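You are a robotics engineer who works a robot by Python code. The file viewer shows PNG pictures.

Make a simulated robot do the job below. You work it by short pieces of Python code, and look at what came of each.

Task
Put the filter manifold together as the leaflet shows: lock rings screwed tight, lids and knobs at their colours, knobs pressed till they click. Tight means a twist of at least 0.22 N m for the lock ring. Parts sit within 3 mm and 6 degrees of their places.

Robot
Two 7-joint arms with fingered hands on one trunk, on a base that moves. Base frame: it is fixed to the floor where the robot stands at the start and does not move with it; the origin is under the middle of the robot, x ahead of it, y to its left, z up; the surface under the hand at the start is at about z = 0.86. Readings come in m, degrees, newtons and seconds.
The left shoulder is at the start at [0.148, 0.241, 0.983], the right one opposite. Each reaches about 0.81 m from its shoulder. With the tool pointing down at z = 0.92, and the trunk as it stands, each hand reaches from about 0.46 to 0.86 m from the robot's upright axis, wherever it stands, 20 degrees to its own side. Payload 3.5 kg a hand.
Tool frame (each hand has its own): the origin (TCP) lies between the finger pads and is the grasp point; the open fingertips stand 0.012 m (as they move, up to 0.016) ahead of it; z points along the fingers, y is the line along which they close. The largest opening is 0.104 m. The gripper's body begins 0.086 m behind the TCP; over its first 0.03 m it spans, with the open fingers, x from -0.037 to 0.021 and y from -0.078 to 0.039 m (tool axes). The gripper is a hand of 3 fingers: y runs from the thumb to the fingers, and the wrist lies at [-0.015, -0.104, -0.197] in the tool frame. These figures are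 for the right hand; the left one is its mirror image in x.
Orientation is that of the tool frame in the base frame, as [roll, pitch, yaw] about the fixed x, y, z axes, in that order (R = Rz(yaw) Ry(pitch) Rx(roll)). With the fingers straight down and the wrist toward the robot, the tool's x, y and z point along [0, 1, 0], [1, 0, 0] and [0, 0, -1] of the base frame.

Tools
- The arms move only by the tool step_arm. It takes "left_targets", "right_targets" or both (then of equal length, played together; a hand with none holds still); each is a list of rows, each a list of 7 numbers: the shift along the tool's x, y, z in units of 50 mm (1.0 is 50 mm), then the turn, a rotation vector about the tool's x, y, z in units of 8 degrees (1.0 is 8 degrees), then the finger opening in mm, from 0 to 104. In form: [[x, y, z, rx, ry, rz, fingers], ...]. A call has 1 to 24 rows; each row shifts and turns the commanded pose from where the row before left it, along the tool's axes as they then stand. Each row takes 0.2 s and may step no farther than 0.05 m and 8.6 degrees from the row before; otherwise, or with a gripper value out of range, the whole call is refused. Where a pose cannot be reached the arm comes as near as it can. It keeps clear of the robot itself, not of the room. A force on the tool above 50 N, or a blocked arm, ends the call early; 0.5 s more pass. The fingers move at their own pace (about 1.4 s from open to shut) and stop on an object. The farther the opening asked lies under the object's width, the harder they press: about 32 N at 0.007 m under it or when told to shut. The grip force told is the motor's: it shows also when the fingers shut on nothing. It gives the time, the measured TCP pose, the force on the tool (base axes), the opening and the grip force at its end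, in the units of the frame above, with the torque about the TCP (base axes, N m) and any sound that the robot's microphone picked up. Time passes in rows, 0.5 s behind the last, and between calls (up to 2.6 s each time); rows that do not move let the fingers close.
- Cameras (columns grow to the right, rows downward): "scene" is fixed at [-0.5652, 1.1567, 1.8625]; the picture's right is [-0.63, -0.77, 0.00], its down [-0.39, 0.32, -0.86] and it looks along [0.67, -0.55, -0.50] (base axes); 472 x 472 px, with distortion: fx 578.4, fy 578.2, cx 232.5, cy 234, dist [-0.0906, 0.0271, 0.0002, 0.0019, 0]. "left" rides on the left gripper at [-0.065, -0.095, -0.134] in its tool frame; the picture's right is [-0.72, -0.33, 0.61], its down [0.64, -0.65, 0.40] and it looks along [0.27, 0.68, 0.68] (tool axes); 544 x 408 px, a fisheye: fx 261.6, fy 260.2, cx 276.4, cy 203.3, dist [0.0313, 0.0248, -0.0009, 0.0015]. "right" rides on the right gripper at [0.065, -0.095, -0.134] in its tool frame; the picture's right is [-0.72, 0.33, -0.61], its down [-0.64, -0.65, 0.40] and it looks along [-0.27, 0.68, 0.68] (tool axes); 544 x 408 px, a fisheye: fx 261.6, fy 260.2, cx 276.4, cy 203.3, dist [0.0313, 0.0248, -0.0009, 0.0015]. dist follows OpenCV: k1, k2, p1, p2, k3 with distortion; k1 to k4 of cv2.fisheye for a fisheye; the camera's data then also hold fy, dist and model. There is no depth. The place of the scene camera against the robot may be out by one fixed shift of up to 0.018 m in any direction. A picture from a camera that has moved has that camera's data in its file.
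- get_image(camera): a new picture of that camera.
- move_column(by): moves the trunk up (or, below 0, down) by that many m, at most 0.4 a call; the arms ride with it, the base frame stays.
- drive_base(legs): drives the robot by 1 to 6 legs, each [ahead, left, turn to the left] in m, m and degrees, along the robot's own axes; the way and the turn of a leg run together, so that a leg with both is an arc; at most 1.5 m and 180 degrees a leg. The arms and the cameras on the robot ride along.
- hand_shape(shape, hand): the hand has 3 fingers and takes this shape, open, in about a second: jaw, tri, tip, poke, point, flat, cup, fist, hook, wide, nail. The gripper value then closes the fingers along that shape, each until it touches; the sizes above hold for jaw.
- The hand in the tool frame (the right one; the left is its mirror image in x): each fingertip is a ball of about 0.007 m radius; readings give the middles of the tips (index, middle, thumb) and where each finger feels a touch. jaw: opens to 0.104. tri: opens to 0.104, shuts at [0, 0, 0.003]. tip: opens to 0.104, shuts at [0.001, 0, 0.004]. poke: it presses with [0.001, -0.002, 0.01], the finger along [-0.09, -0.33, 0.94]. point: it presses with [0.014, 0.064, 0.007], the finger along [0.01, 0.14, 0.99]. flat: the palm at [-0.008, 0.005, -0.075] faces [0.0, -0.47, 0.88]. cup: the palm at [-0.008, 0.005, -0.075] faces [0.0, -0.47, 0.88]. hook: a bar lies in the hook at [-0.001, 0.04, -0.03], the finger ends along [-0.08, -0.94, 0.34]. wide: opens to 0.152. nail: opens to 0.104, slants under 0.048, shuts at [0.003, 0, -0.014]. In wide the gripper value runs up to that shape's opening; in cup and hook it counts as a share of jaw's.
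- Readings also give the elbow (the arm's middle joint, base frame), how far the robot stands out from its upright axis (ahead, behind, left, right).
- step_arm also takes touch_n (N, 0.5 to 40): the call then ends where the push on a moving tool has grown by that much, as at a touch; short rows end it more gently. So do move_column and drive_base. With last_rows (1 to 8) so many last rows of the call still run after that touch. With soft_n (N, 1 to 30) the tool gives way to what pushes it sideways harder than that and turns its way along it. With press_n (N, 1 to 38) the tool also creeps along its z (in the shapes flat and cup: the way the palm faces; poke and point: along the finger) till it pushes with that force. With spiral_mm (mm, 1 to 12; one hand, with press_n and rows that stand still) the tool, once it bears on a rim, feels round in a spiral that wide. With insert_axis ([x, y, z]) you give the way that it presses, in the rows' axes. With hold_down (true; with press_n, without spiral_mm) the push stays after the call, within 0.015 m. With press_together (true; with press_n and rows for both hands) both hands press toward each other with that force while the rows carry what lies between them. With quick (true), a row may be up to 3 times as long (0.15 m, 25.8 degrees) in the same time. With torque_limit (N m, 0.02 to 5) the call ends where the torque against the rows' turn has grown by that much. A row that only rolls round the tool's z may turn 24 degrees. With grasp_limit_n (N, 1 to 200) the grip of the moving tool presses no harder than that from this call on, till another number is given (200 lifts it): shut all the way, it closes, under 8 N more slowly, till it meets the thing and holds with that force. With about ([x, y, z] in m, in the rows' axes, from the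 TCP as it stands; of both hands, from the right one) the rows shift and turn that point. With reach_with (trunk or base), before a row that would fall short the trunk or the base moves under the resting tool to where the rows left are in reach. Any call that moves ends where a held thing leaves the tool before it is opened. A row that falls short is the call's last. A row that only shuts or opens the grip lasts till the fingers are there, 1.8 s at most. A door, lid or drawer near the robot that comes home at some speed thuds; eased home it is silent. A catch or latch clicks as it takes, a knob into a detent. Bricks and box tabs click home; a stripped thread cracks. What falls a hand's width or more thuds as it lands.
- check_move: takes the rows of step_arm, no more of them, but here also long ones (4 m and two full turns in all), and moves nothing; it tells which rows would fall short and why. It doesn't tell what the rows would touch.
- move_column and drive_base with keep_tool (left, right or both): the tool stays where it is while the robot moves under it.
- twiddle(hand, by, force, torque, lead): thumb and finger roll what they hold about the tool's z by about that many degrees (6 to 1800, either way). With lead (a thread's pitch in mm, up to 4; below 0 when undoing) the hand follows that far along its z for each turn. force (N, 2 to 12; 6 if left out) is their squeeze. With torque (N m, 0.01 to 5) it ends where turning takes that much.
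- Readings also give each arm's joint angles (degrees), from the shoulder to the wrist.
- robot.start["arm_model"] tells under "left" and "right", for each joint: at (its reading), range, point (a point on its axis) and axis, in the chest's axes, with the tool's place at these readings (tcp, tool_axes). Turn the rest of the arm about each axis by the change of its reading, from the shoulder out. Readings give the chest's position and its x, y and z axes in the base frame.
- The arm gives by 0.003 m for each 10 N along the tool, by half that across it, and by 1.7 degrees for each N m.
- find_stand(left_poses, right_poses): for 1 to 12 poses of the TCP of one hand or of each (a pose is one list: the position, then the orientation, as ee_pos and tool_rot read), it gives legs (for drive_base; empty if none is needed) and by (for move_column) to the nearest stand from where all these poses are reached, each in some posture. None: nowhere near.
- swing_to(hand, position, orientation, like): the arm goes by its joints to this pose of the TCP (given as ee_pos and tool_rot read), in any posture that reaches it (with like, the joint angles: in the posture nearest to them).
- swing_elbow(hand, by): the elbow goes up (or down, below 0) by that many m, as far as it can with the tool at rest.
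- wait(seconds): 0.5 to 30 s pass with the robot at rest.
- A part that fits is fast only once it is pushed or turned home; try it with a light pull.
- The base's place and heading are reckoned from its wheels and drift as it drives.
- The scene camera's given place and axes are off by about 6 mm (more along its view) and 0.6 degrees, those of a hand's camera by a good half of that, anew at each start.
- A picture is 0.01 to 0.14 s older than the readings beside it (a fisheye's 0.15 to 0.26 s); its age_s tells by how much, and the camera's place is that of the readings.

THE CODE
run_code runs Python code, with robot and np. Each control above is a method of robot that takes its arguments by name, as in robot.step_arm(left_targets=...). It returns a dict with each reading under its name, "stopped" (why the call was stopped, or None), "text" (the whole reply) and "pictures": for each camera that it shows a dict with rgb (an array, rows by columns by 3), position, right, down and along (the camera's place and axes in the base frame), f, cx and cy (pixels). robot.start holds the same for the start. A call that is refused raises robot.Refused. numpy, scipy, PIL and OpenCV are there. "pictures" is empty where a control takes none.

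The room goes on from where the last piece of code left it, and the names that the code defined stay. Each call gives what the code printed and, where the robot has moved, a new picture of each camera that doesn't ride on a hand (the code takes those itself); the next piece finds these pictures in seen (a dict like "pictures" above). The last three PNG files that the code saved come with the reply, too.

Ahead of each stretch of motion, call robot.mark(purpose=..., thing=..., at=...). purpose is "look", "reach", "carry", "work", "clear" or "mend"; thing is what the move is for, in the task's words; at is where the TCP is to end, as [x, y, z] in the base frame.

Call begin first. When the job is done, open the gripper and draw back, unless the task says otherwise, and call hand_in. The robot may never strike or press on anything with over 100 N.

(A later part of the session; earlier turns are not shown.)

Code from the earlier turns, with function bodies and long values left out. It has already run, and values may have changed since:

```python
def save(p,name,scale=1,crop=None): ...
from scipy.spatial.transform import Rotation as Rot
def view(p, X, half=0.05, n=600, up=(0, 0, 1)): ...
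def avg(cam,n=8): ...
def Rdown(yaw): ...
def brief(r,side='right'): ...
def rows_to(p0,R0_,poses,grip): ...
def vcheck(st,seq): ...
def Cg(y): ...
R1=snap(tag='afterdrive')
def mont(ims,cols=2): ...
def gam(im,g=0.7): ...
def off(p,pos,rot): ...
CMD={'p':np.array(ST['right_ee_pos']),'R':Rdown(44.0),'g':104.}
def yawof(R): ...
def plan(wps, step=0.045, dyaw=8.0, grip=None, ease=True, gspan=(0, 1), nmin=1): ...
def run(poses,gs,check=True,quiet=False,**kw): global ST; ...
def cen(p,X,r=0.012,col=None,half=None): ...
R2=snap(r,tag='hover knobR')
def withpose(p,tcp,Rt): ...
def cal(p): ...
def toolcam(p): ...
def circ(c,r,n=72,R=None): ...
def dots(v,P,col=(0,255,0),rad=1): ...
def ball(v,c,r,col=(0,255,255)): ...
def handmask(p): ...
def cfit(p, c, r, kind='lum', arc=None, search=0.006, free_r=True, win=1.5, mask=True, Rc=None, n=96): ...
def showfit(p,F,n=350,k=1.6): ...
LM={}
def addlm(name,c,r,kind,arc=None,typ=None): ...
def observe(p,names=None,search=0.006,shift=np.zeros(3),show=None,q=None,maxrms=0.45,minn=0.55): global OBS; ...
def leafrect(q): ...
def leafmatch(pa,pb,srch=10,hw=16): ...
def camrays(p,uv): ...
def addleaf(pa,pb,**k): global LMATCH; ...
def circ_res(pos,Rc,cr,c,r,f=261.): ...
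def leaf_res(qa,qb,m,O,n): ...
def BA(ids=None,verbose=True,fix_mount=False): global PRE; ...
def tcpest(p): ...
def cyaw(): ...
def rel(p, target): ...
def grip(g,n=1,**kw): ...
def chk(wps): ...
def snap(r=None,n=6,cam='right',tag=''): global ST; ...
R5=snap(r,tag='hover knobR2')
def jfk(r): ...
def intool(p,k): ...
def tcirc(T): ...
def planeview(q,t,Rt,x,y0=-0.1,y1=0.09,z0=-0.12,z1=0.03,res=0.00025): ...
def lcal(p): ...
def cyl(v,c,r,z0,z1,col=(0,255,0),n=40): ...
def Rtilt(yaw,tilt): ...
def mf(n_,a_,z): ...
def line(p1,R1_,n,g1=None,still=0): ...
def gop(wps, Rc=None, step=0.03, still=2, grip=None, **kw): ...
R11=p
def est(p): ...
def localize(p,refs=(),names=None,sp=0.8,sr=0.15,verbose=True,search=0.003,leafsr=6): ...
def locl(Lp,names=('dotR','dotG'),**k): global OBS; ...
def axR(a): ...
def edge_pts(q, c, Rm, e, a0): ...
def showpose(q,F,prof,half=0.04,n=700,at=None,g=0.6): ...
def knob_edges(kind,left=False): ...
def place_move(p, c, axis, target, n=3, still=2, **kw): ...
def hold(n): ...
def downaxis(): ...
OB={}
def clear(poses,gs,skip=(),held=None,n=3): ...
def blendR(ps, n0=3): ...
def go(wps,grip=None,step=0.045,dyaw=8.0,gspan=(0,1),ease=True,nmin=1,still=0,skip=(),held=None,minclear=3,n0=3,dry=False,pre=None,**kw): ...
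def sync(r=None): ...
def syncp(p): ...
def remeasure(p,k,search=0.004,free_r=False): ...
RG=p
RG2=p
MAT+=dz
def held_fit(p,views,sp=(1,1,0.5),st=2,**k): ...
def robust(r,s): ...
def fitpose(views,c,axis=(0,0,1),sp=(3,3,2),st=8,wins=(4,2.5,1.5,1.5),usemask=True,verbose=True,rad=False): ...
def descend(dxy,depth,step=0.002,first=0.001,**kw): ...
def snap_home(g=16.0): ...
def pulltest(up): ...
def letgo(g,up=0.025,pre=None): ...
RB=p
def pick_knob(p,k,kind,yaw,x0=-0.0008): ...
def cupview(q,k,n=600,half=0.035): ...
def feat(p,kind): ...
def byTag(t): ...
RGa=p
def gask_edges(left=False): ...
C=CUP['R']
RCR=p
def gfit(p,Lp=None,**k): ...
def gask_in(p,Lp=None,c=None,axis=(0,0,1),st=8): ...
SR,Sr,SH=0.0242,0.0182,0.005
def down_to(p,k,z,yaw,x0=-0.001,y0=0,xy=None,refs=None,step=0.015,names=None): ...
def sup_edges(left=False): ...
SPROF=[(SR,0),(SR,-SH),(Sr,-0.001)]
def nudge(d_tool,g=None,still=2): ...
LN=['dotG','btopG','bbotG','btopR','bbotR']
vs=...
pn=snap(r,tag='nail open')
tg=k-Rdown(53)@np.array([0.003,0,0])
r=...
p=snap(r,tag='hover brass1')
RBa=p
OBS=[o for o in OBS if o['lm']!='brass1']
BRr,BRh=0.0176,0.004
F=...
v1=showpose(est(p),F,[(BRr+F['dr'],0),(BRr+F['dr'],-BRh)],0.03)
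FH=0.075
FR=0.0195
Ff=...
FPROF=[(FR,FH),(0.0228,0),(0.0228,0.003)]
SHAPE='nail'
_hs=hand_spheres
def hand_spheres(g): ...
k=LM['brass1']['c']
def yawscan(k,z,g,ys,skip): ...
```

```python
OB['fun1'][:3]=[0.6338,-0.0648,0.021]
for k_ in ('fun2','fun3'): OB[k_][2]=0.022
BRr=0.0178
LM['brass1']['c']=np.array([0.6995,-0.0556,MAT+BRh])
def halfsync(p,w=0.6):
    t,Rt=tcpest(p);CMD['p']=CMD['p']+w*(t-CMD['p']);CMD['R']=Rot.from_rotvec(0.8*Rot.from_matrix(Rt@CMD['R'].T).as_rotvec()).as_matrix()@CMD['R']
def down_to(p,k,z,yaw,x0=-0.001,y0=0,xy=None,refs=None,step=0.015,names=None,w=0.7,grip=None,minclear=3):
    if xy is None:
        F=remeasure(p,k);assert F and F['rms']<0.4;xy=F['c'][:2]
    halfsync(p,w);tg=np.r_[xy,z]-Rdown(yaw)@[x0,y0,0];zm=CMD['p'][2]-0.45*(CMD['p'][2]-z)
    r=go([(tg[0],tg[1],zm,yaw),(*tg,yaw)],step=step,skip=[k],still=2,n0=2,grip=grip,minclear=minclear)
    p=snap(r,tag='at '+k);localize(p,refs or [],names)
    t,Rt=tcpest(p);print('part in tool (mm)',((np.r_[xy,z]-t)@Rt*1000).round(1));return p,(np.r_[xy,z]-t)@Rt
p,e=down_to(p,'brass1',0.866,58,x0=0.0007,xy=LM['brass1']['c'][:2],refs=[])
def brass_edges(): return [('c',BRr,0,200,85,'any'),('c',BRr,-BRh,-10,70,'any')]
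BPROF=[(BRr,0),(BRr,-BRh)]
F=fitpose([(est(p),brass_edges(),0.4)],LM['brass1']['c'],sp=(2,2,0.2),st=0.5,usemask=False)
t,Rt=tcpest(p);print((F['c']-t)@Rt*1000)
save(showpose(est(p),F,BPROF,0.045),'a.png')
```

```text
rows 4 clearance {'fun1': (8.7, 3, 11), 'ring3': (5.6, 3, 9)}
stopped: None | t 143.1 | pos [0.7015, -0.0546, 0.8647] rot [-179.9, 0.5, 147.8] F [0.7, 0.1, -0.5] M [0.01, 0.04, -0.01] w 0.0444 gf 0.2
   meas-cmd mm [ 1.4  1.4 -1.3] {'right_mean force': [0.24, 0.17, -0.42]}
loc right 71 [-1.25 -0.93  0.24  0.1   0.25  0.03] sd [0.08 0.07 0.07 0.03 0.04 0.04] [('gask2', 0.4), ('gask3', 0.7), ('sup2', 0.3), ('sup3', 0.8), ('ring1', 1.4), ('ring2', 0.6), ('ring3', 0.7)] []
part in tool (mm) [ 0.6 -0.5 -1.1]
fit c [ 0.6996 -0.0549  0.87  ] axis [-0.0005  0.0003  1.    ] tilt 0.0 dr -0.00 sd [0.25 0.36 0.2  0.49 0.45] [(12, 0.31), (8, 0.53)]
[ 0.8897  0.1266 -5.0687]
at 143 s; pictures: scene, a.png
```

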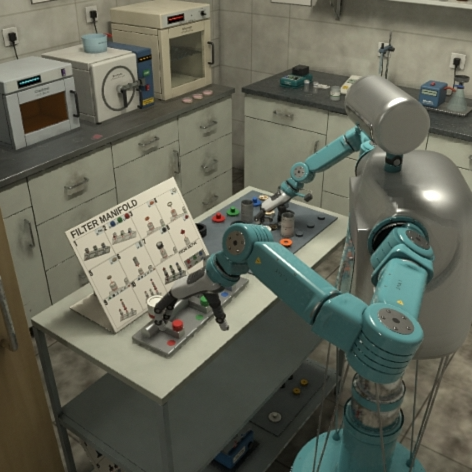

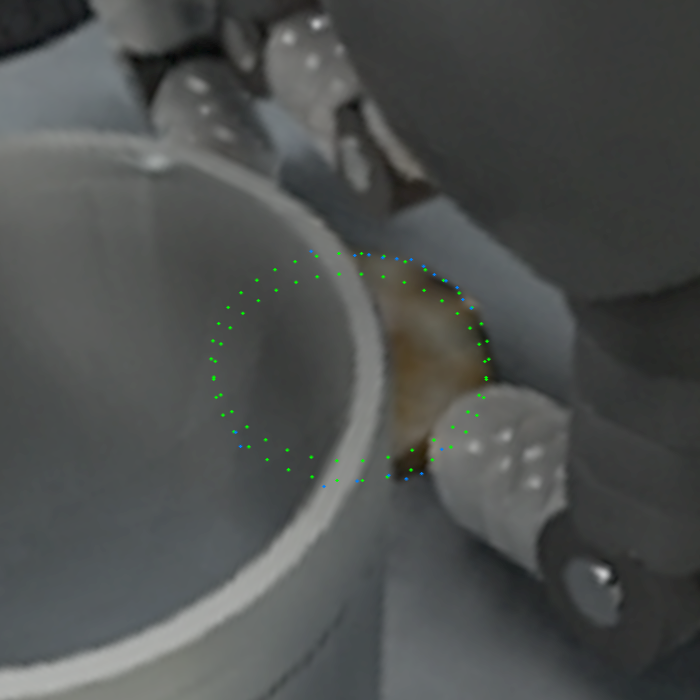

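```python
r=run(*hold(5),check=False,press_n=3);print(r['right_fingertips'])
if r['right_wrist_force'][2]>1.5 or r['right_mean force'][2]>1.5:
    r=run(hold(3)[0],[0.,0.,0.],check=False,press_n=3,grasp_limit_n=5);print(r['right_fingertips'])
p=snap(r,tag='grip brass1');localize(p,[])
v=view(est(p),LM['brass1']['c'],0.045,700);v['rgb']=gam(v,0.6);cyl(v,LM['brass1']['c'],BRr,MAT,MAT+BRh);save(v,'a.png')
```

```text
stopped: None | t 144.4 | pos [0.7003, -0.0541, 0.86] rot [-179.9, 0.5, 147.8] F [0.7, -0.4, 0.6] M [-0.03, 0.06, 0.02] w 0.0444 gf 0.2
   meas-cmd mm [ 0.2  1.9 -6. ] {'right_mean force': [0.19, 0.23, -0.06], 'right_touch': [None, None, [-0.0027, -0.0255, -0.0056]]}
[[0.001, 0.0292, -0.0138], [-0.0089, -0.0042, -0.0468], [-0.0007, -0.0294, -0.0137]]
loc right 72 [-0.87 -1.58  0.03  0.09  0.27  0.04] sd [0.08 0.08 0.07 0.03 0.04 0.04] [('gask2', 0.3), ('gask3', 0.7), ('sup2', 0.3), ('sup3', 0.9), ('ring1', 1.4), ('ring2', 0.6), ('ring3', 0.7)] []
at 144 s; pictures: scene, a.png
```

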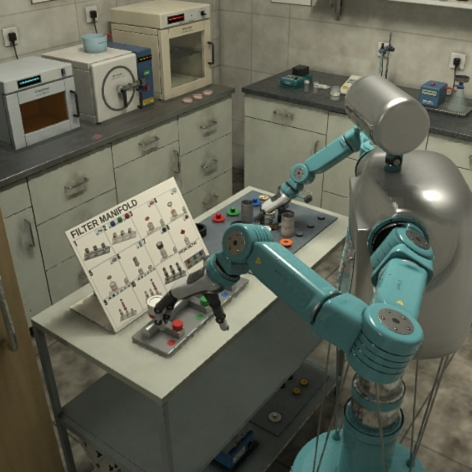

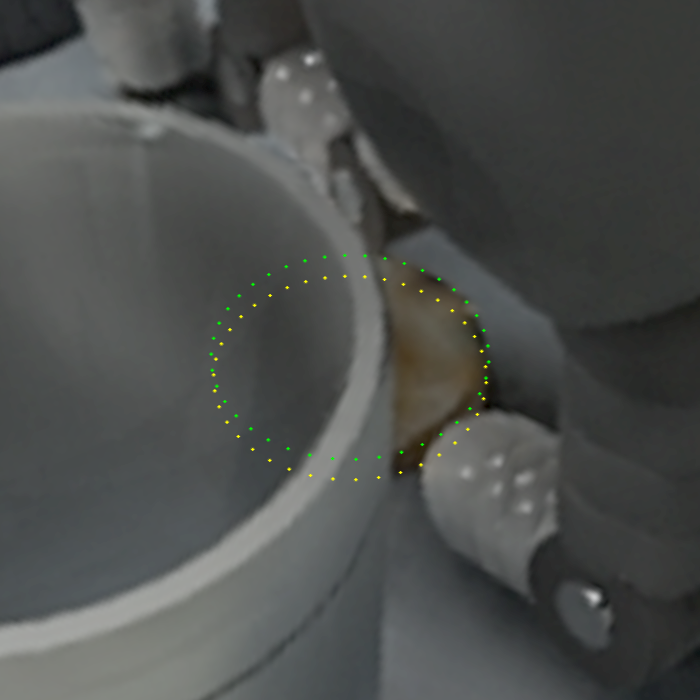

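```python
r=run(hold(6)[0],[46.,46.,46.,0.,0.,0.],check=False,press_n=3,grasp_limit_n=5);print(r['right_fingertips'])
p=snap(r,tag='grip brass1');localize(p,[])
v=view(est(p),LM['brass1']['c'],0.045,700);v['rgb']=gam(v,0.6);cyl(v,LM['brass1']['c'],BRr,MAT,MAT+BRh);save(v,'a.png')
```

```text
stopped: None | t 146.1 | pos [0.7011, -0.0569, 0.858] rot [-179.9, 0.5, 147.8] F [-0.5, 1.1, 1.2] M [0.01, 0.03, -0.01] w 0.0335 gf 5.0
   meas-cmd mm [ 0.8 -2.8 -2. ] {'right_mean force': [0.02, 0.14, 2.58], 'right_touch': [[0.0025, 0.0166, -0.0108], None, [0.0018, -0.0189, -0.0129]]}
[[0.0016, 0.0216, -0.0144], [-0.0093, -0.0047, -0.0484], [0.0012, -0.0253, -0.0165]]
loc right 73 [-1.46  1.74  0.9   0.11  0.19  0.07] sd [0.08 0.08 0.07 0.03 0.04 0.04] [('gask2', 0.3), ('gask3', 0.6), ('sup2', 0.3), ('sup3', 1.0), ('ring1', 1.3), ('ring2', 0.5), ('ring3', 0.9)] []
at 146 s; pictures: scene, a.png
```

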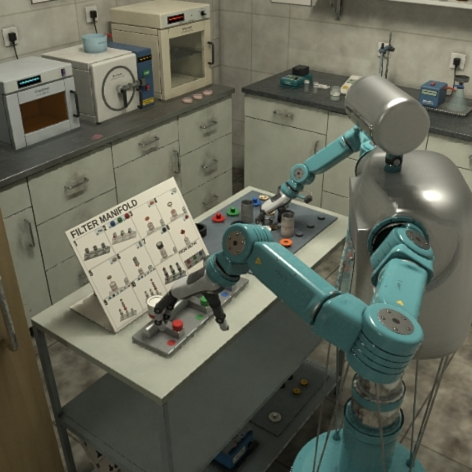

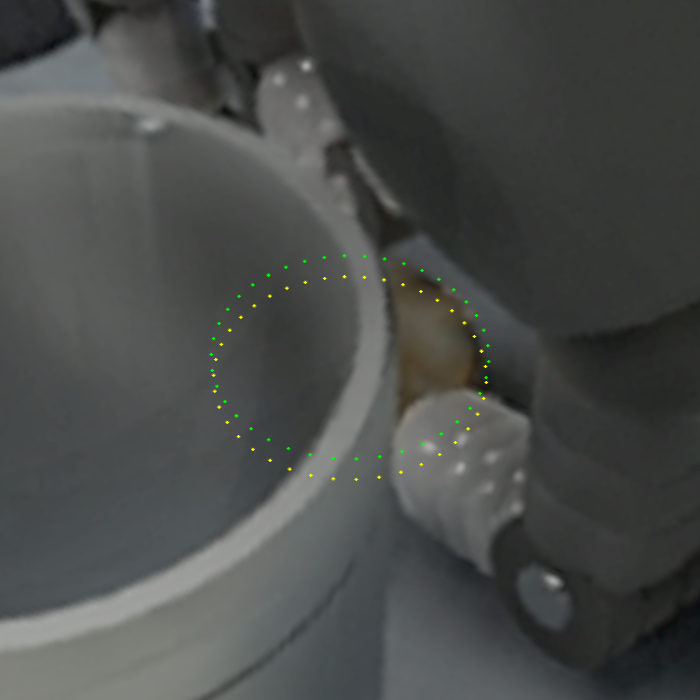

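```python
CMD['p']=tcpest(p)[0]-[0,0,0.001];c=CMD['p'].copy();Rc=CMD['R'].copy()
robot.mark(purpose='carry',thing='brass disc',at=[C[0],C[1],0.957])
ps=[(c+[0,0,z],Rc) for z in (0.008,0.016,0.024,0.036,0.056,0.08,0.1)]
r=run(ps,[0.]*len(ps));print(r['right_fingertips'])
p=snap(r,tag='lifted brass1')
save(gam(view(toolcam(p),[0.002,0,-0.012],0.04,700,up=(0,0,-1)),0.6),'a.png')
```

```text
stopped: None | t 148.0 | pos [0.701, -0.0534, 0.9587] rot [-179.8, 0.5, 147.8] F [0.4, 0.1, -0.7] M [-0.02, 0.0, -0.04] w 0.0293 gf 5.1
   meas-cmd mm [1.4 1.8 0.8] {'right_touch': [[0.0019, 0.0167, -0.0074], None, [0.0015, -0.0184, -0.0096]]}
[[0.0026, 0.0218, -0.0132], [-0.008, -0.0044, -0.0565], [0.0017, -0.0235, -0.0158]]
at 148 s; pictures: scene, a.png
```

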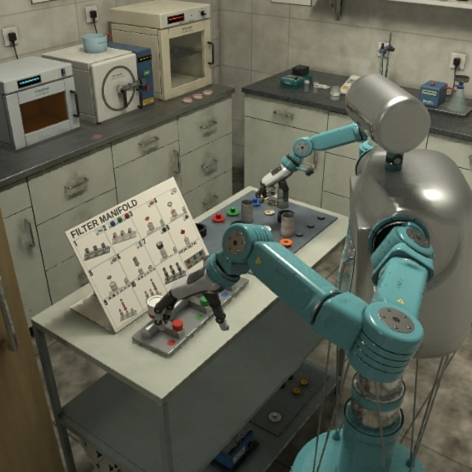

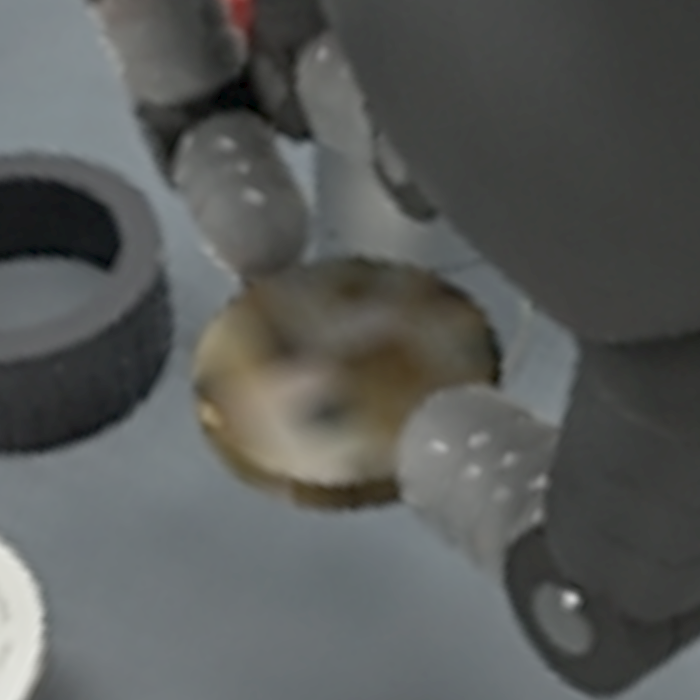

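```python
OB.pop('brass1');sync()
def brass_edges(): return [('c',BRr,0,200,85,'any'),('c',BRr,-BRh,-35,50,'any')]
F=fitpose([(est(p),brass_edges(),0.4)],p['tcp']+p['Rt']@[0.0017,-0.001,-0.0105],sp=(1.5,1.5,1.5),st=6,usemask=False)
t,Rt=tcpest(p);HELD=((F['c']-t)@Rt,F['R'][:,2]@Rt);print(HELD)
SUP={'R':np.array([0.4893,0.551,0.9624])};S_=SUP['R']
tg=S_-Rdown(60)@HELD[0]+[0,0,0.03];print(tg)
hb=np.array([[0.002+0.015*np.cos(a),-0.001+0.015*np.sin(a),-0.008,0.004] for a in np.arange(8)*np.pi/4])
CMD['g']=30
ps,gs=plan([(0.68,0.02,0.985,58),(0.61,0.22,1.0,59),(0.52,0.44,1.01,60),(tg[0]+0.002,tg[1]-0.008,1.005,60),(*tg,60)],step=0.04);ps=blendR(ps);print(clear(ps,gs,held=hb))
CMD['g']=0;ps+=[ps[-1]]*2
r=run(ps,[0.]*len(ps));print(r['right_fingertips'])
p=snap(r,tag='hover brassR');localize(p,[RCR,R11,R1]);Lp=snap(cam='left',n=10);locl(Lp,LN)
F=held_fit(p,[(est(p),brass_edges(),0.4),(est(Lp),[('c',BRr,0,180,90,'orange'),('c',BRr,-BRh,0,80,'any')],1.0)],sp=(1.5,1.5,1),st=6,usemask=False,wins=(3,2,1.5))
t,Rt=tcpest(p);print((F['c']-t)@Rt,(F['c']-S_)*1000)
vs=[showpose(est(q),F,BPROF,0.05,at=F['c']-[0,0,0.015]) for q in (p,Lp)]
for v in vs: dots(v,circ(S_,SR,36),(255,255,0));dots(v,circ(S_-[0,0,0.001],0.0187,36),(255,255,0))
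save(mont(vs),'a.png')
```

```text
fit c [ 0.6983 -0.0525  0.9693] axis [-0.029   0.0405  0.9988] tilt 2.9 dr 0.00 sd [0.66 0.46 0.89 1.09 0.99] [(25, 0.17), (16, 0.15)]
(array([ 0.0026, -0.0007, -0.0107]), array([ 0.0374,  0.0153, -0.9992]))
[0.4919 0.5503 0.9817]
{}
stopped: None | t 152.2 | pos [0.487, 0.5478, 0.9873] rot [179.8, -0.1, 150.3] F [0.3, 0.0, -0.2] M [0.03, -0.02, -0.04] w 0.0294 gf 5.5
   meas-cmd mm [-4.9 -2.5  5.6] {'right_mean force': [0.06, -0.34, -0.27], 'right_touch': [[0.0008, 0.0167, -0.0067], None, [0.0009, -0.0179, -0.0076]]}
[[0.0026, 0.0218, -0.0132], [-0.008, -0.0044, -0.0565], [0.0017, -0.0235, -0.0158]]
loc right 75 [ 1.12 -0.61  0.31 -0.03  0.3  -0.06] sd [0.09 0.11 0.15 0.06 0.04 0.03] [('dotR', 0.5), ('dotG', 1.1), ('btopR', 0.8), ('bbotR', 0.9), ('btopG', 0.8), ('bbotG', 0.9)] [(19, 0.1), (17, 0.3)]
loc left 76 [0.09 0.13 0.03 0.01 0.03 0.01] sd [0.53 0.71 0.65 0.06 0.06 0.06] [('dotG', 0.4), ('btopG', 0.7), ('bbotG', 0.5), ('btopR', 0.5), ('bbotR', 0.3)] [(15, 0.0)]
fit c [0.4859 0.5481 0.9977] axis [-0.0308  0.0413  0.9987] tilt 3.0 dr 0.00 sd [0.47 0.36 0.64 1.12 0.9 ] [(23, 0.13), (10, 0.05), (20, 0.47)]
[ 0.0025 -0.0003 -0.0101] [-3.4229 -2.8739 35.2958]
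at 152 s; pictures: scene, a.png
```

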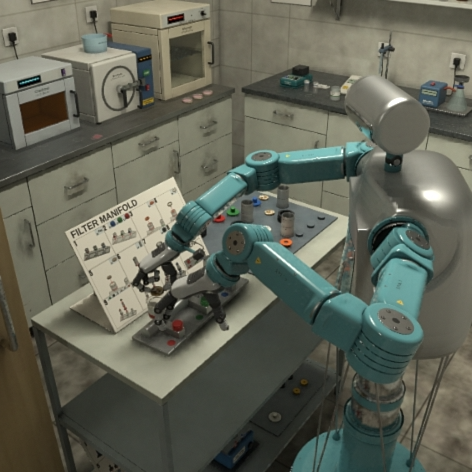

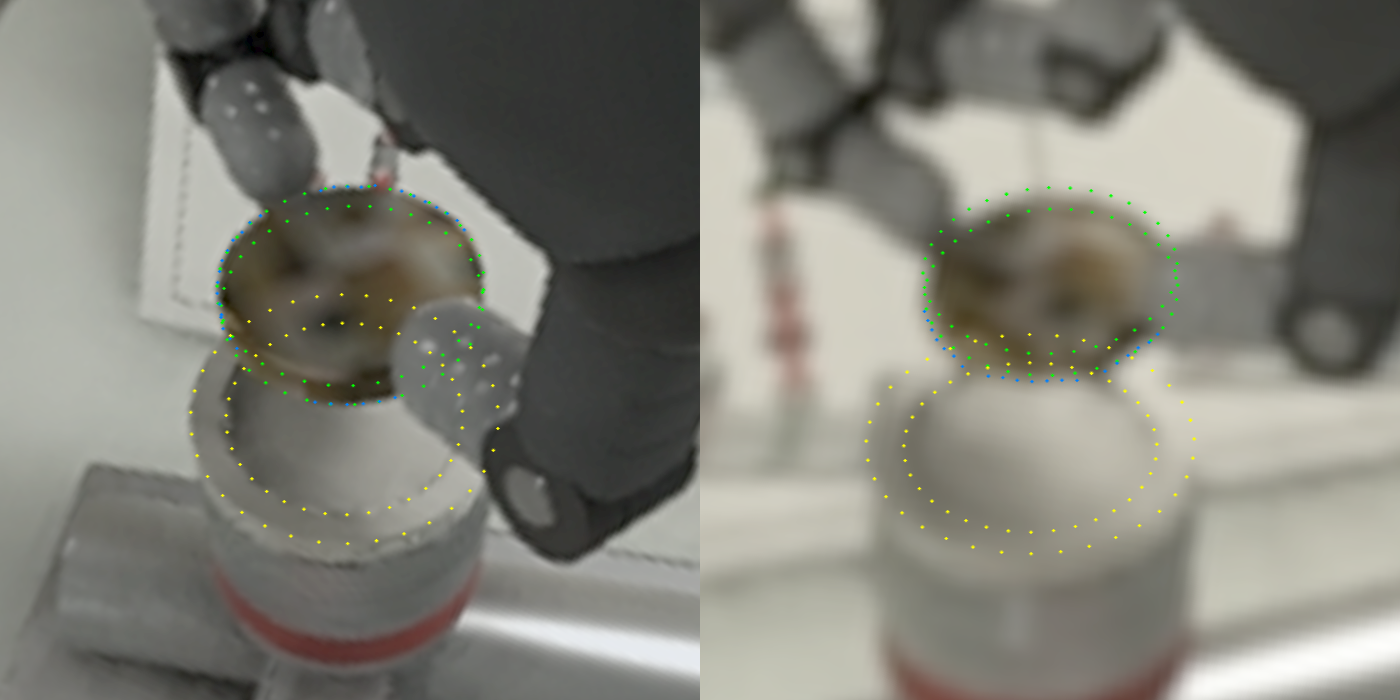

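```python
HELD=((F['c']-t)@Rt,F['R'][:,2]@Rt)
r=place_move(p,F['c'],F['R'][:,2],S_+[0,0,0.009],n=3)
p=snap(r,tag='above brassR');localize(p,[RCR,R11,R1])
F=held_fit(p,[(est(p),brass_edges(),0.4)],sp=(1,1,0.6),st=3,usemask=False,wins=(2,1.5));e=F['c']-S_;print('err',e*1000)
v=showpose(est(p),F,BPROF,0.04,at=S_);dots(v,circ(S_,SR,36),(255,255,0));dots(v,circ(S_-[0,0,0.001],0.0187,36),(255,255,0));save(v,'a.png')
```

```text
stopped: None | t 153.3 | pos [0.4928, 0.5503, 0.96] rot [179.0, -2.8, 150.2] F [-0.7, 0.3, -0.4] M [-0.03, -0.01, -0.01] w 0.0294 gf 4.6
   meas-cmd mm [-2.3 -3.3  4.6] {'right_mean force': [0.34, 0.18, -0.47], 'right_touch': [[0.0009, 0.0172, -0.0067], None, [0.0013, -0.0178, -0.0083]]}
loc right 77 [ 0.38  0.28 -0.3   0.08  0.23  0.15] sd [0.07 0.09 0.18 0.04 0.06 0.03] [('dotR', 0.5), ('btopR', 0.8), ('bbotR', 0.6)] [(15, 0.2), (16, 0.1)]
fit c [0.491  0.5513 0.9699] axis [-0.0044  0.0045  1.    ] tilt 0.4 dr 0.00 sd [0.35 0.33 0.51 1.18 0.85] [(21, 0.24), (14, 0.17)]
err [1.6954 0.265  7.544 ]
at 153 s; pictures: scene, a.png
```

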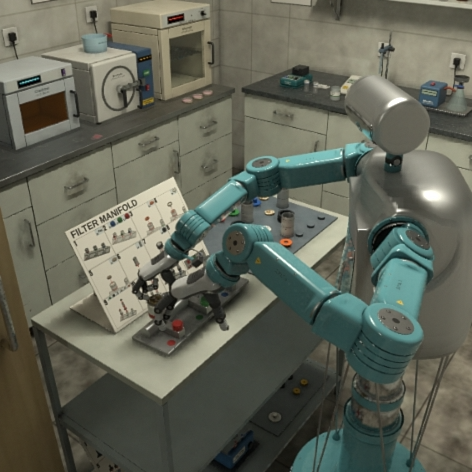

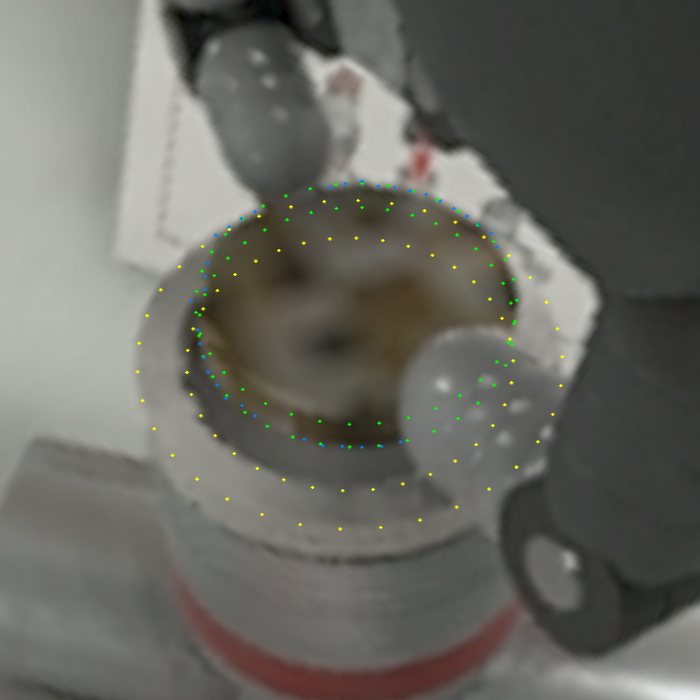

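```python
r=descend([-0.0022,-0.0002],0.007,step=0.0012,first=0.0003,touch_n=2.0)
p=snap(r,tag='at brassR');localize(p,[RCR,R11,R1])
F=held_fit(p,[(est(p),[('c',BRr,0,200,85,'any'),('c',BRr,0,-35,50,'any')],0.4)],sp=(1,1,0.6),st=3,usemask=False,wins=(2,1.5));e=F['c']-S_;print('err',e*1000)
t,Rt=tcpest(p);print((t+Rt@HELD[0]-S_)*1000)
v=showpose(est(p),F,BPROF[:1],0.04,at=S_);dots(v,circ(S_,SR,36),(255,255,0));save(v,'a.png')
```

```text
stopped: stopped in row 6 (right hand): the force on the tool changed by as much as was asked; the commanded pose now lies on the row's line, as far along as the tool got | t 155.0 | pos [0.4907, 0.5488, 0.9572] rot [179.0, -2.7, 150.3] F [-0.1, 0.4, 1.4] M [0.0, 0.01, -0.01] w 0.0287 gf 4.8
   meas-cmd mm [-2.2 -4.6  8.8] {'right_touch': [[0.0009, 0.0167, -0.0081], None, [0.0021, -0.018, -0.0079]], 'stopped in row 6 (right hand)': "the force on the tool changed by as much as was asked; the commanded pose now lies on the row's line, as far along as the tool got"}
sunk 2.8
loc right 78 [-0.11  1.5  -1.14  0.13  0.34  0.09] sd [0.07 0.1  0.19 0.04 0.06 0.04] [('dotR', 0.6), ('btopR', 0.8), ('bbotR', 0.6)] [(16, 0.2), (18, 0.2)]
fit c [0.4888 0.5507 0.9662] axis [ 0.0183 -0.0277  0.9994] tilt 1.9 dr -0.00 sd [0.39 0.35 0.5  1.21 0.72] [(19, 0.1), (13, 0.43)]
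err [-0.5055 -0.252   3.7928]
[-0.6181 -0.1477  3.8396]
at 155 s; pictures: scene, a.png
```

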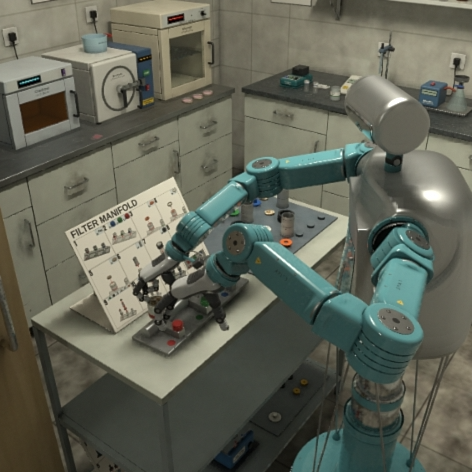

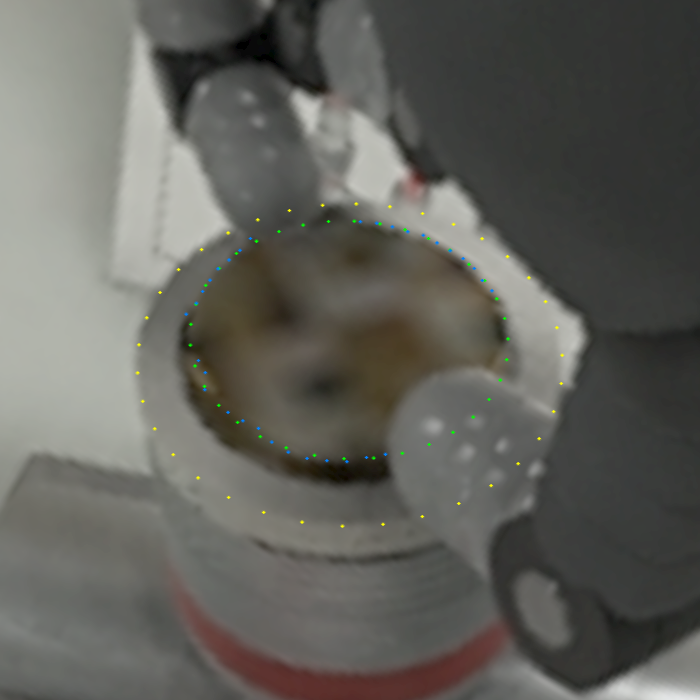

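```python
CMD['p']=tcpest(p)[0];c=CMD['p'].copy();Rc=CMD['R'].copy()
robot.mark(purpose='clear',thing='brass disc',at=[c[0],c[1],0.98])
r=run([(c+[0,0,0.0005],Rc),(c+[0,0,0.001],Rc),(c+[0,0,0.003],Rc),(c+[0,0,0.012],Rc),(c+[0,0,0.022],Rc),(c+[0,0,0.022],Rc)],[41.]*6,check=False,grasp_limit_n=200)
p=snap(r,tag='released brassR');localize(p,[RCR,R11,R1]);Lp=snap(cam='left',n=10);locl(Lp,LN)
F=fitpose([(est(p),[('c',BRr,0,200,85,'orange'),('c',BRr,0,-30,55,'any')],0.4)],S_+[0,0,0.001],sp=(1,1,1.5),st=5,usemask=False,wins=(3,2,1.5));print((F['c']-S_)*1000)
vs=[showpose(est(q),F,BPROF[:1],0.035) for q in (p,Lp)]
save(mont(vs),'a.png')
```

```text
stopped: None | t 157.4 | pos [0.4925, 0.5498, 0.9773] rot [179.0, -2.9, 150.3] F [1.2, -0.5, 0.4] M [0.01, -0.01, -0.02] w 0.0405 gf 0.1
   meas-cmd mm [ 1.9 -0.5 -0.8] {}
loc right 79 [-0.39  0.45  0.07  0.08  0.01  0.04] sd [0.08 0.1  0.18 0.06 0.05 0.03] [('dotR', 0.6), ('dotG', 0.8), ('btopR', 0.8), ('bbotR', 1.0)] [(19, 0.1), (16, 0.2)]
loc left 80 [-0.26  0.3   0.28 -0.01  0.01  0.04] sd [0.54 0.72 0.66 0.06 0.06 0.06] [('dotG', 0.5), ('btopG', 0.5), ('bbotG', 0.5), ('btopR', 0.5), ('bbotR', 0.3)] [(16, 0.1)]
fit c [0.4882 0.5516 0.9636] axis [-0.128  -0.0914  0.9876] tilt 9.0 dr 0.00 sd [0.55 0.45 0.92 1.6  1.51] [(21, 0.32), (18, 0.23)]
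[-1.1435  0.6138  1.2332]
at 157 s; pictures: scene, a.png
```

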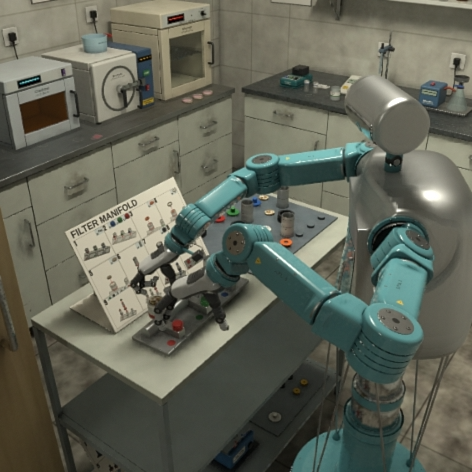

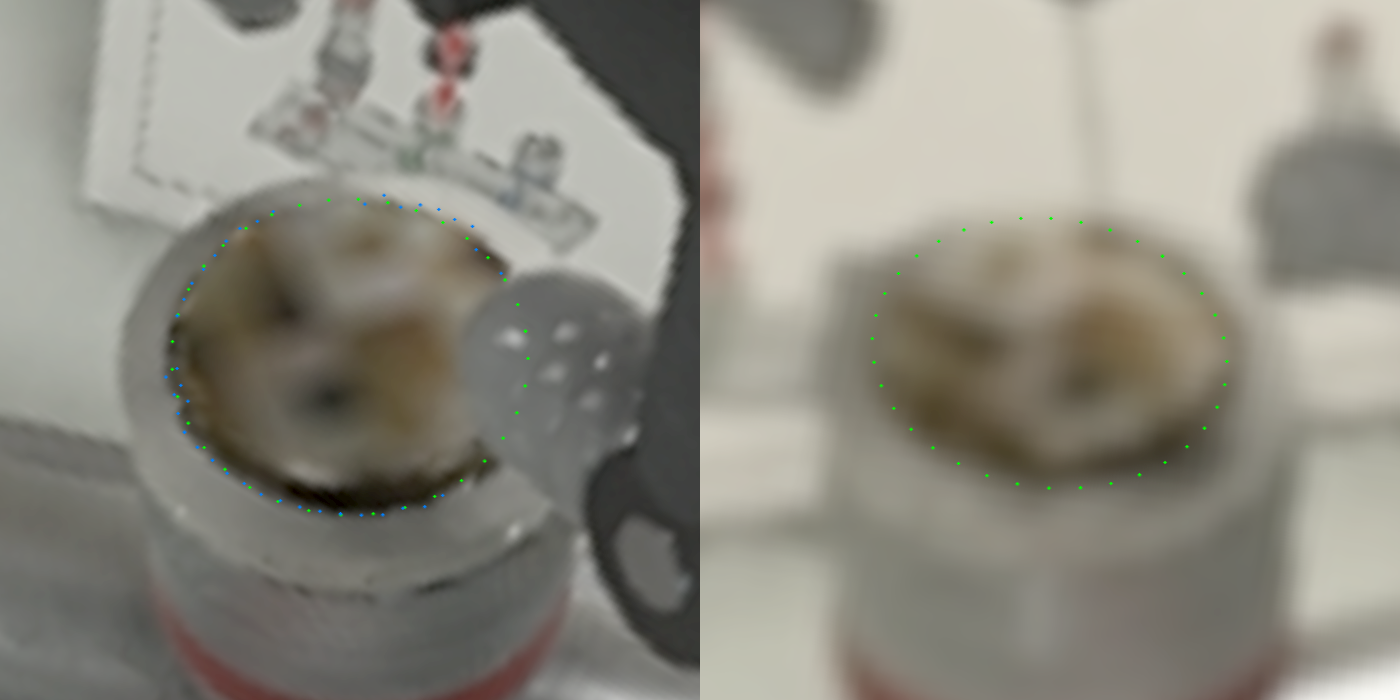

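```python
p2=dict(p);p2['rgb']=avg('right',24)['rgb'];q=est(p2)
F=fitpose([(q,[('c',BRr,0,200,85,'any'),('c',BRr,0,-10,50,'lum')],0.4)],S_+[0,0,0.002],sp=(0.8,0.8,1.5),st=5,usemask=False,wins=(2,1.5,1.5));print((F['c']-S_)*1000)
v0=view(q,S_,0.03,900);v0['rgb']=gam(v0,0.6)
v=showpose(q,F,BPROF,0.03,900,at=S_);dots(v,circ(S_,SR,36),(255,255,0));dots(v,circ(S_,0.0195,36),(255,255,0))
save(mont([v0,v]),'a.png')
# depth of the recess from a side view of a spare support
v=view(est(RBa),LM['sup3']['c'],0.03,900);v['rgb']=gam(v,1.5);c=LM['sup3']['c']
v2=view(est(RG),LM['sup1']['c'],0.03,900);v2['rgb']=gam(v2,1.5)
for vv,c in ((v,LM['sup3']['c']),(v2,LM['sup1']['c'])):
    dots(vv,circ(c,0.0195,24),(255,0,0));dots(vv,circ(c-[0,0,0.001],0.0185,24),(0,160,0));dots(vv,circ(c-[0,0,0.003],0.0185,24),(0,0,255))
save(mont([v,v2]),'b.png')
```

```text
fit c [0.4894 0.5513 0.9652] axis [-0.0002 -0.0413  0.9991] tilt 2.4 dr 0.00 sd [0.53 0.38 0.84 1.21 0.89] [(19, 0.22), (13, 0.2)]
[0.063  0.3494 2.7858]
at 157 s; pictures: a.png, b.png
```

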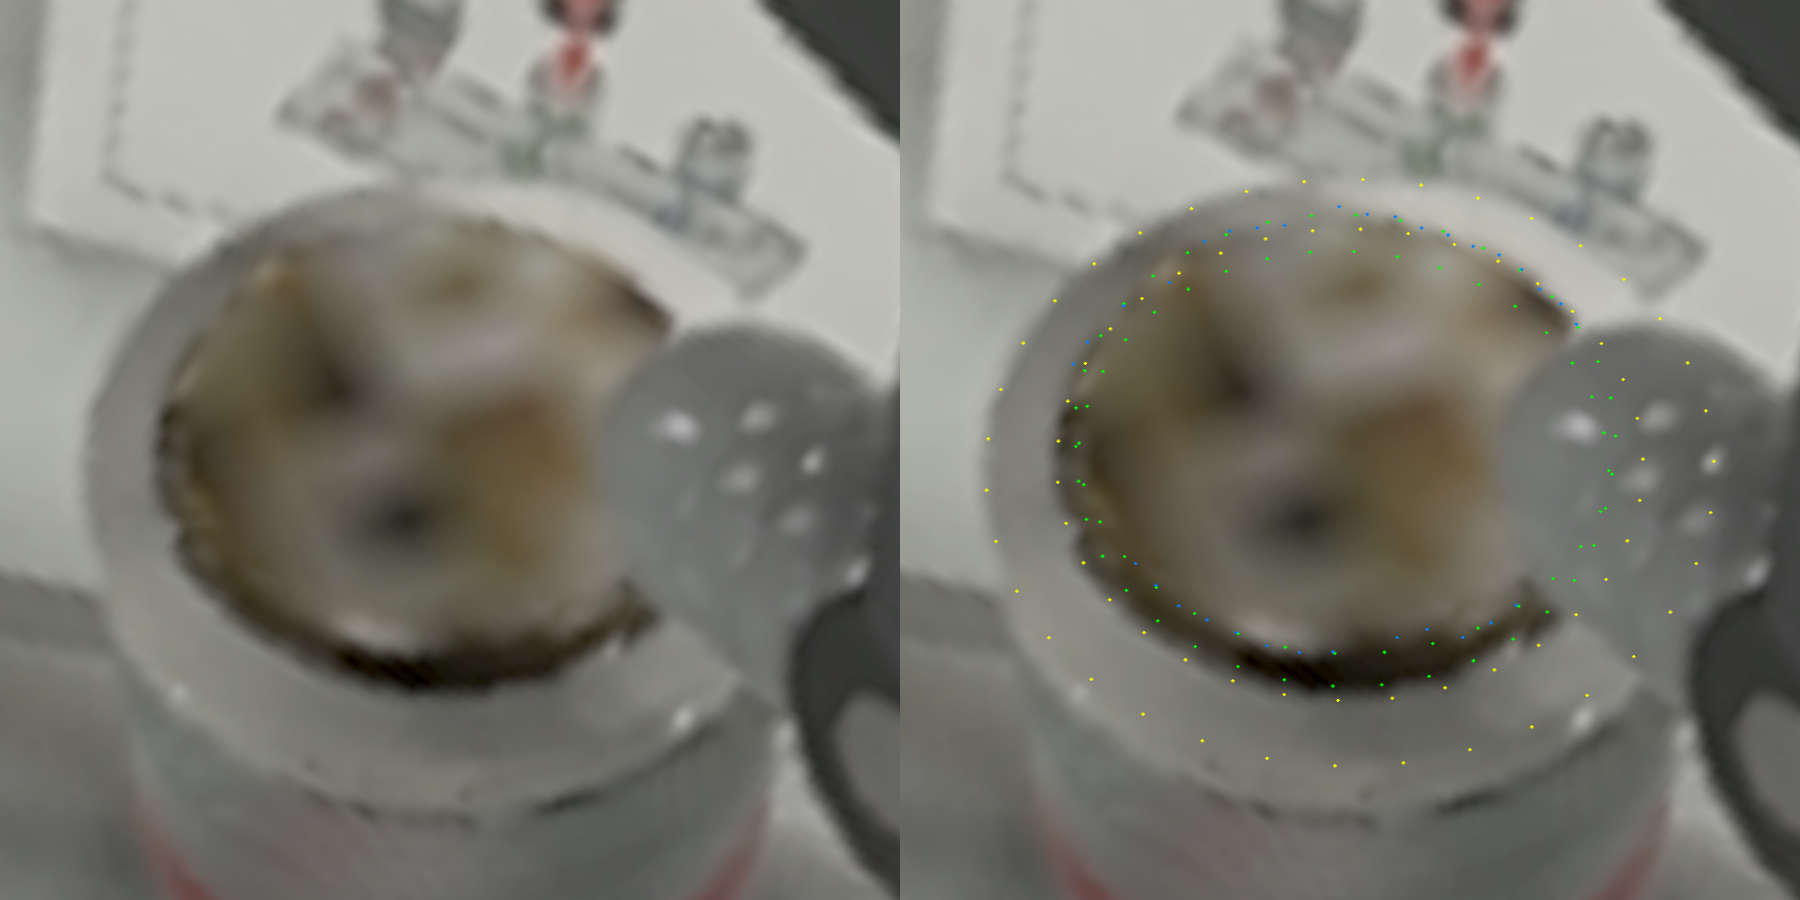

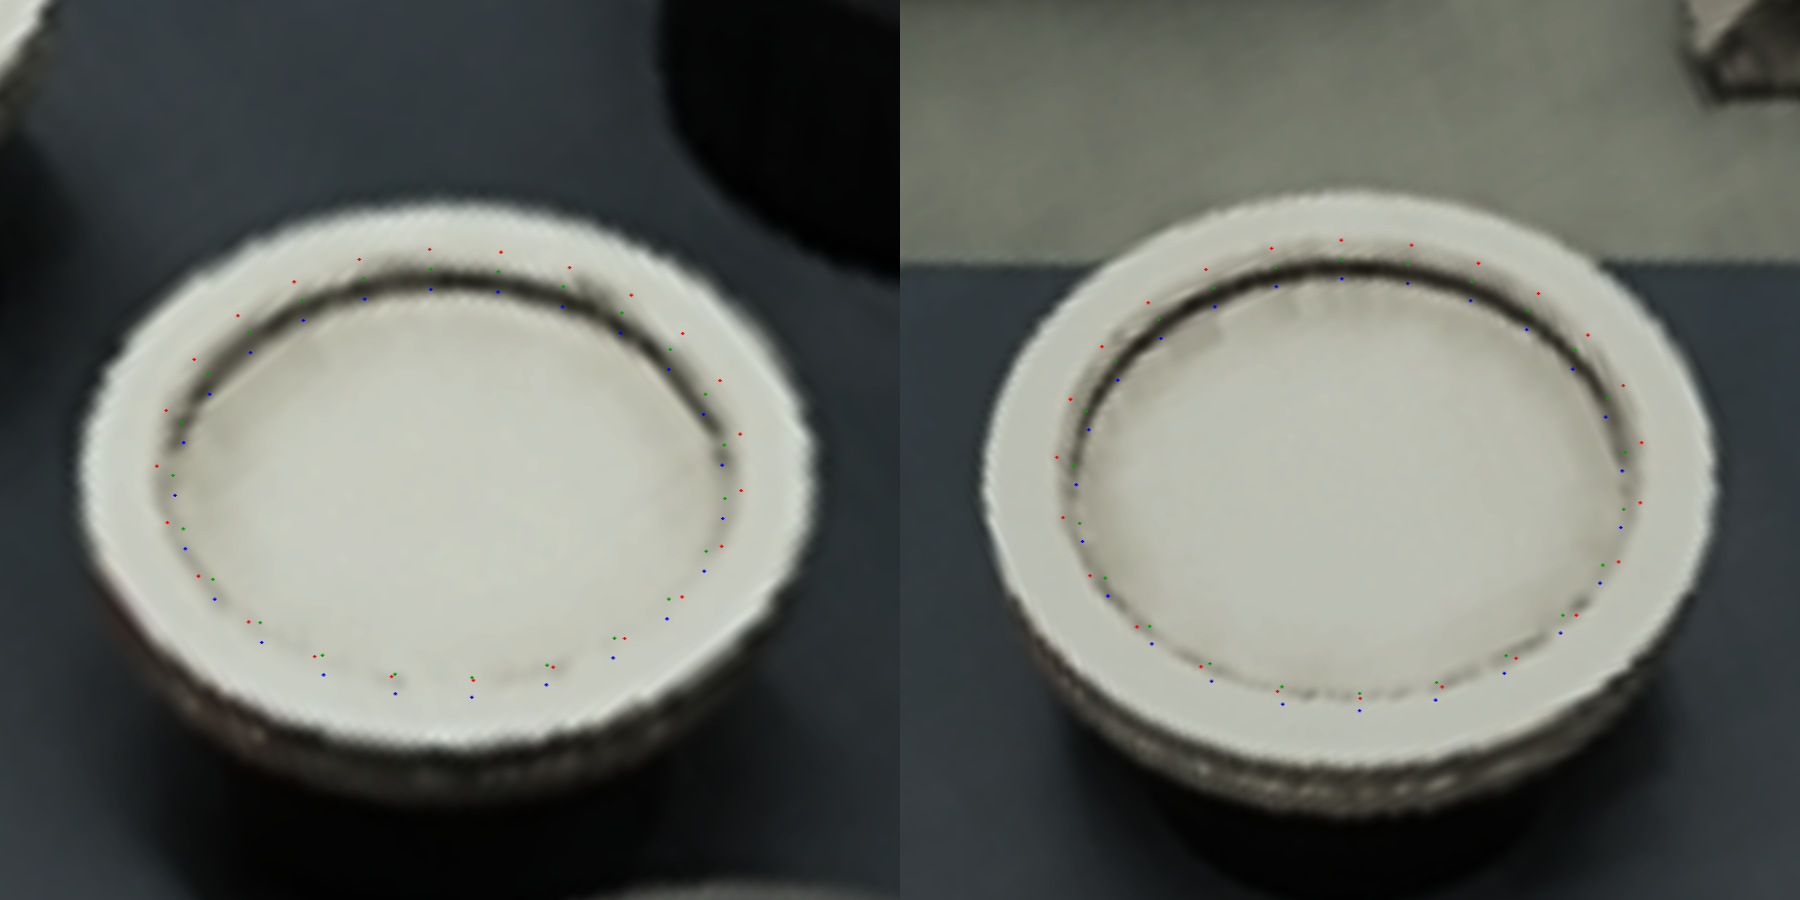

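```python
vs=[]
for q,c in ((RBa,[0.787,-0.121]),(RBa,[0.891,-0.187]),(RG2,[0.787,-0.121]),(RB,[0.6995,-0.0553]),(byTag('at brass1'),[0.787,-0.121]),(byTag('at knobB'),[0.6995,-0.0553])):
    q=est(q);c=np.r_[c,MAT+0.004]
    F=cfit(q,c,BRr,'orange',(180,100),0.006,mask=False,free_r=False)
    if F is None: continue
    print(F['c'],F['rms']);c=F['c']
    v=view(q,c,0.024,600);v['rgb']=gam(v,0.7);dots(v,circ(c,BRr,30));dots(v,circ(c-[0,0,0.004],BRr,30),(255,255,0));dots(v,circ(c-[0,0,0.006],BRr,30),(255,0,0));vs.append(v)
save(mont(vs,3),'a.png')
```

```text
[ 0.7854 -0.1225  0.87  ] 0.3208965171383633
[ 0.8897 -0.188   0.87  ] 0.1925189958429974
[ 0.784  -0.1264  0.87  ] 0.3653419328692061
[ 0.6997 -0.0518  0.87  ] 0.26746690487918784
[ 0.7869 -0.1223  0.87  ] 0.36000554010921565
[ 0.7004 -0.0512  0.87  ] 0.2468359133843756
at 157 s; pictures: a.png
```

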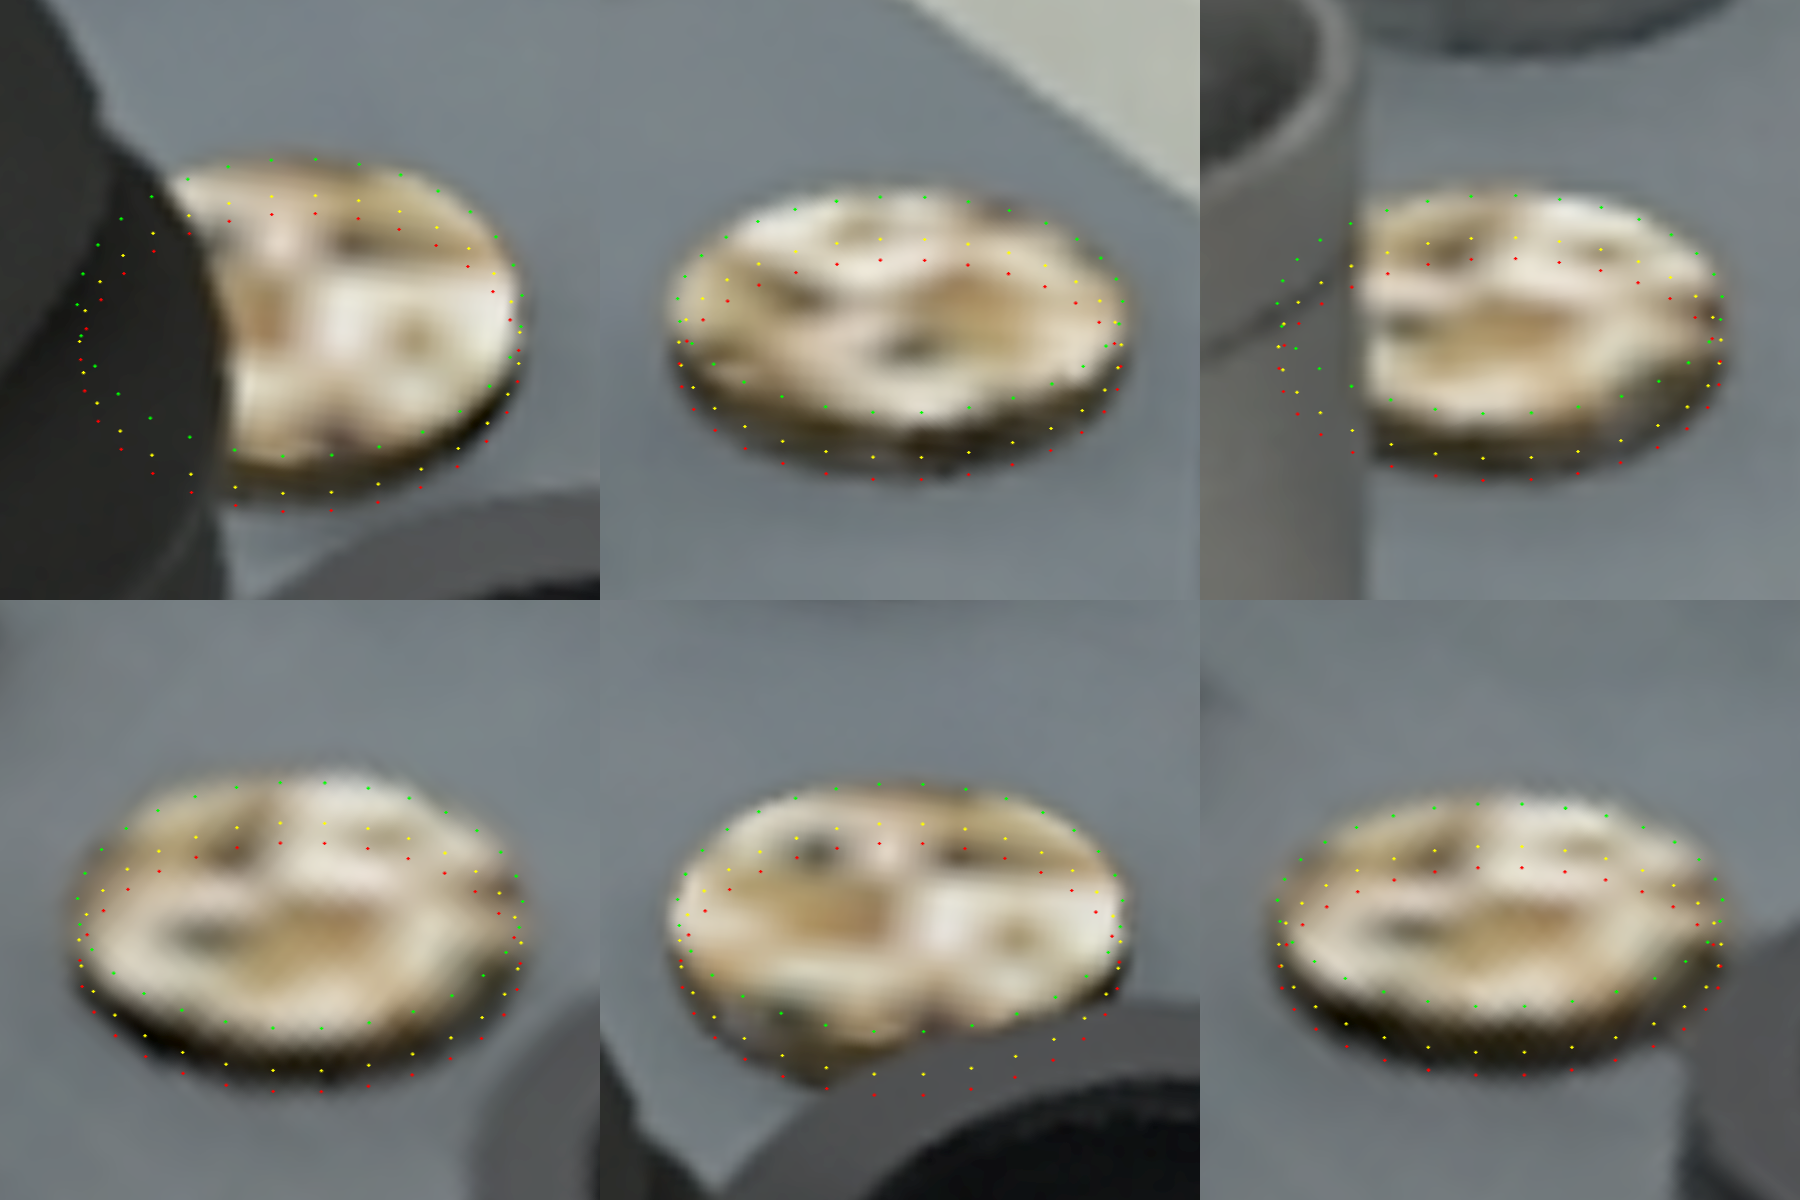

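```python
BRr,BRh=0.018,0.005;OB['cupR'][4]=0.965
OB['brass2'][:2]=[0.7850,-0.1228];OB['brass3'][:2]=[0.887,-0.187]
FR,Fr,FH,FF=0.021,0.0193,0.075,0.0243
Ff=fitpose([(est(RBa),[('c',Fr,FH,0,180,'dark'),('c',FR,FH,0,120,'lum'),('c',FF,0.003,0,80,'lum')],0.4),(est(RB),[('c',Fr,FH,180,90,'dark'),('s',FR,0.01,0.05,1,'any'),('c',FF,0,30,50,'any')],0.4)],[0.6338,-0.0648,MAT],sp=(1,1,1),st=0.05,usemask=False,wins=(2,1.5))
FPROF=[(FR,FH),(Fr,FH),(FF,0),(FF,0.003),(FR,0.066),(FR,0.036)]
c=Ff['c'];F2=dict(c=np.array([0.797,-0.023,MAT]),R=np.eye(3))
save(mont([showpose(est(RBa),Ff,FPROF,0.045,600,at=c+[0,0,0.045]),showpose(est(RB),Ff,FPROF,0.055,600,at=c+[0,0,0.04]),showpose(est(RG2),F2,FPROF,0.055,600,at=F2['c']+[0,0,0.04])],3),'a.png')
OB['fun1'][:2]=c[:2];yawscan(c,0.9295,56,range(20,90,10),['fun1'])
```

```text
fit c [ 0.6333 -0.0651  0.8658] axis [-0.     -0.0006  1.    ] tilt 0.0 dr -0.00 sd [0.07 0.07 0.12 0.04 0.04] [(60, 0.12), (40, 0.24), (26, 0.23), (24, 0.18), (32, 0.11), (16, 0.38)]
20 {}
30 {}
40 {}
50 {}
60 {}
70 {}
80 {}
at 157 s; pictures: a.png
```

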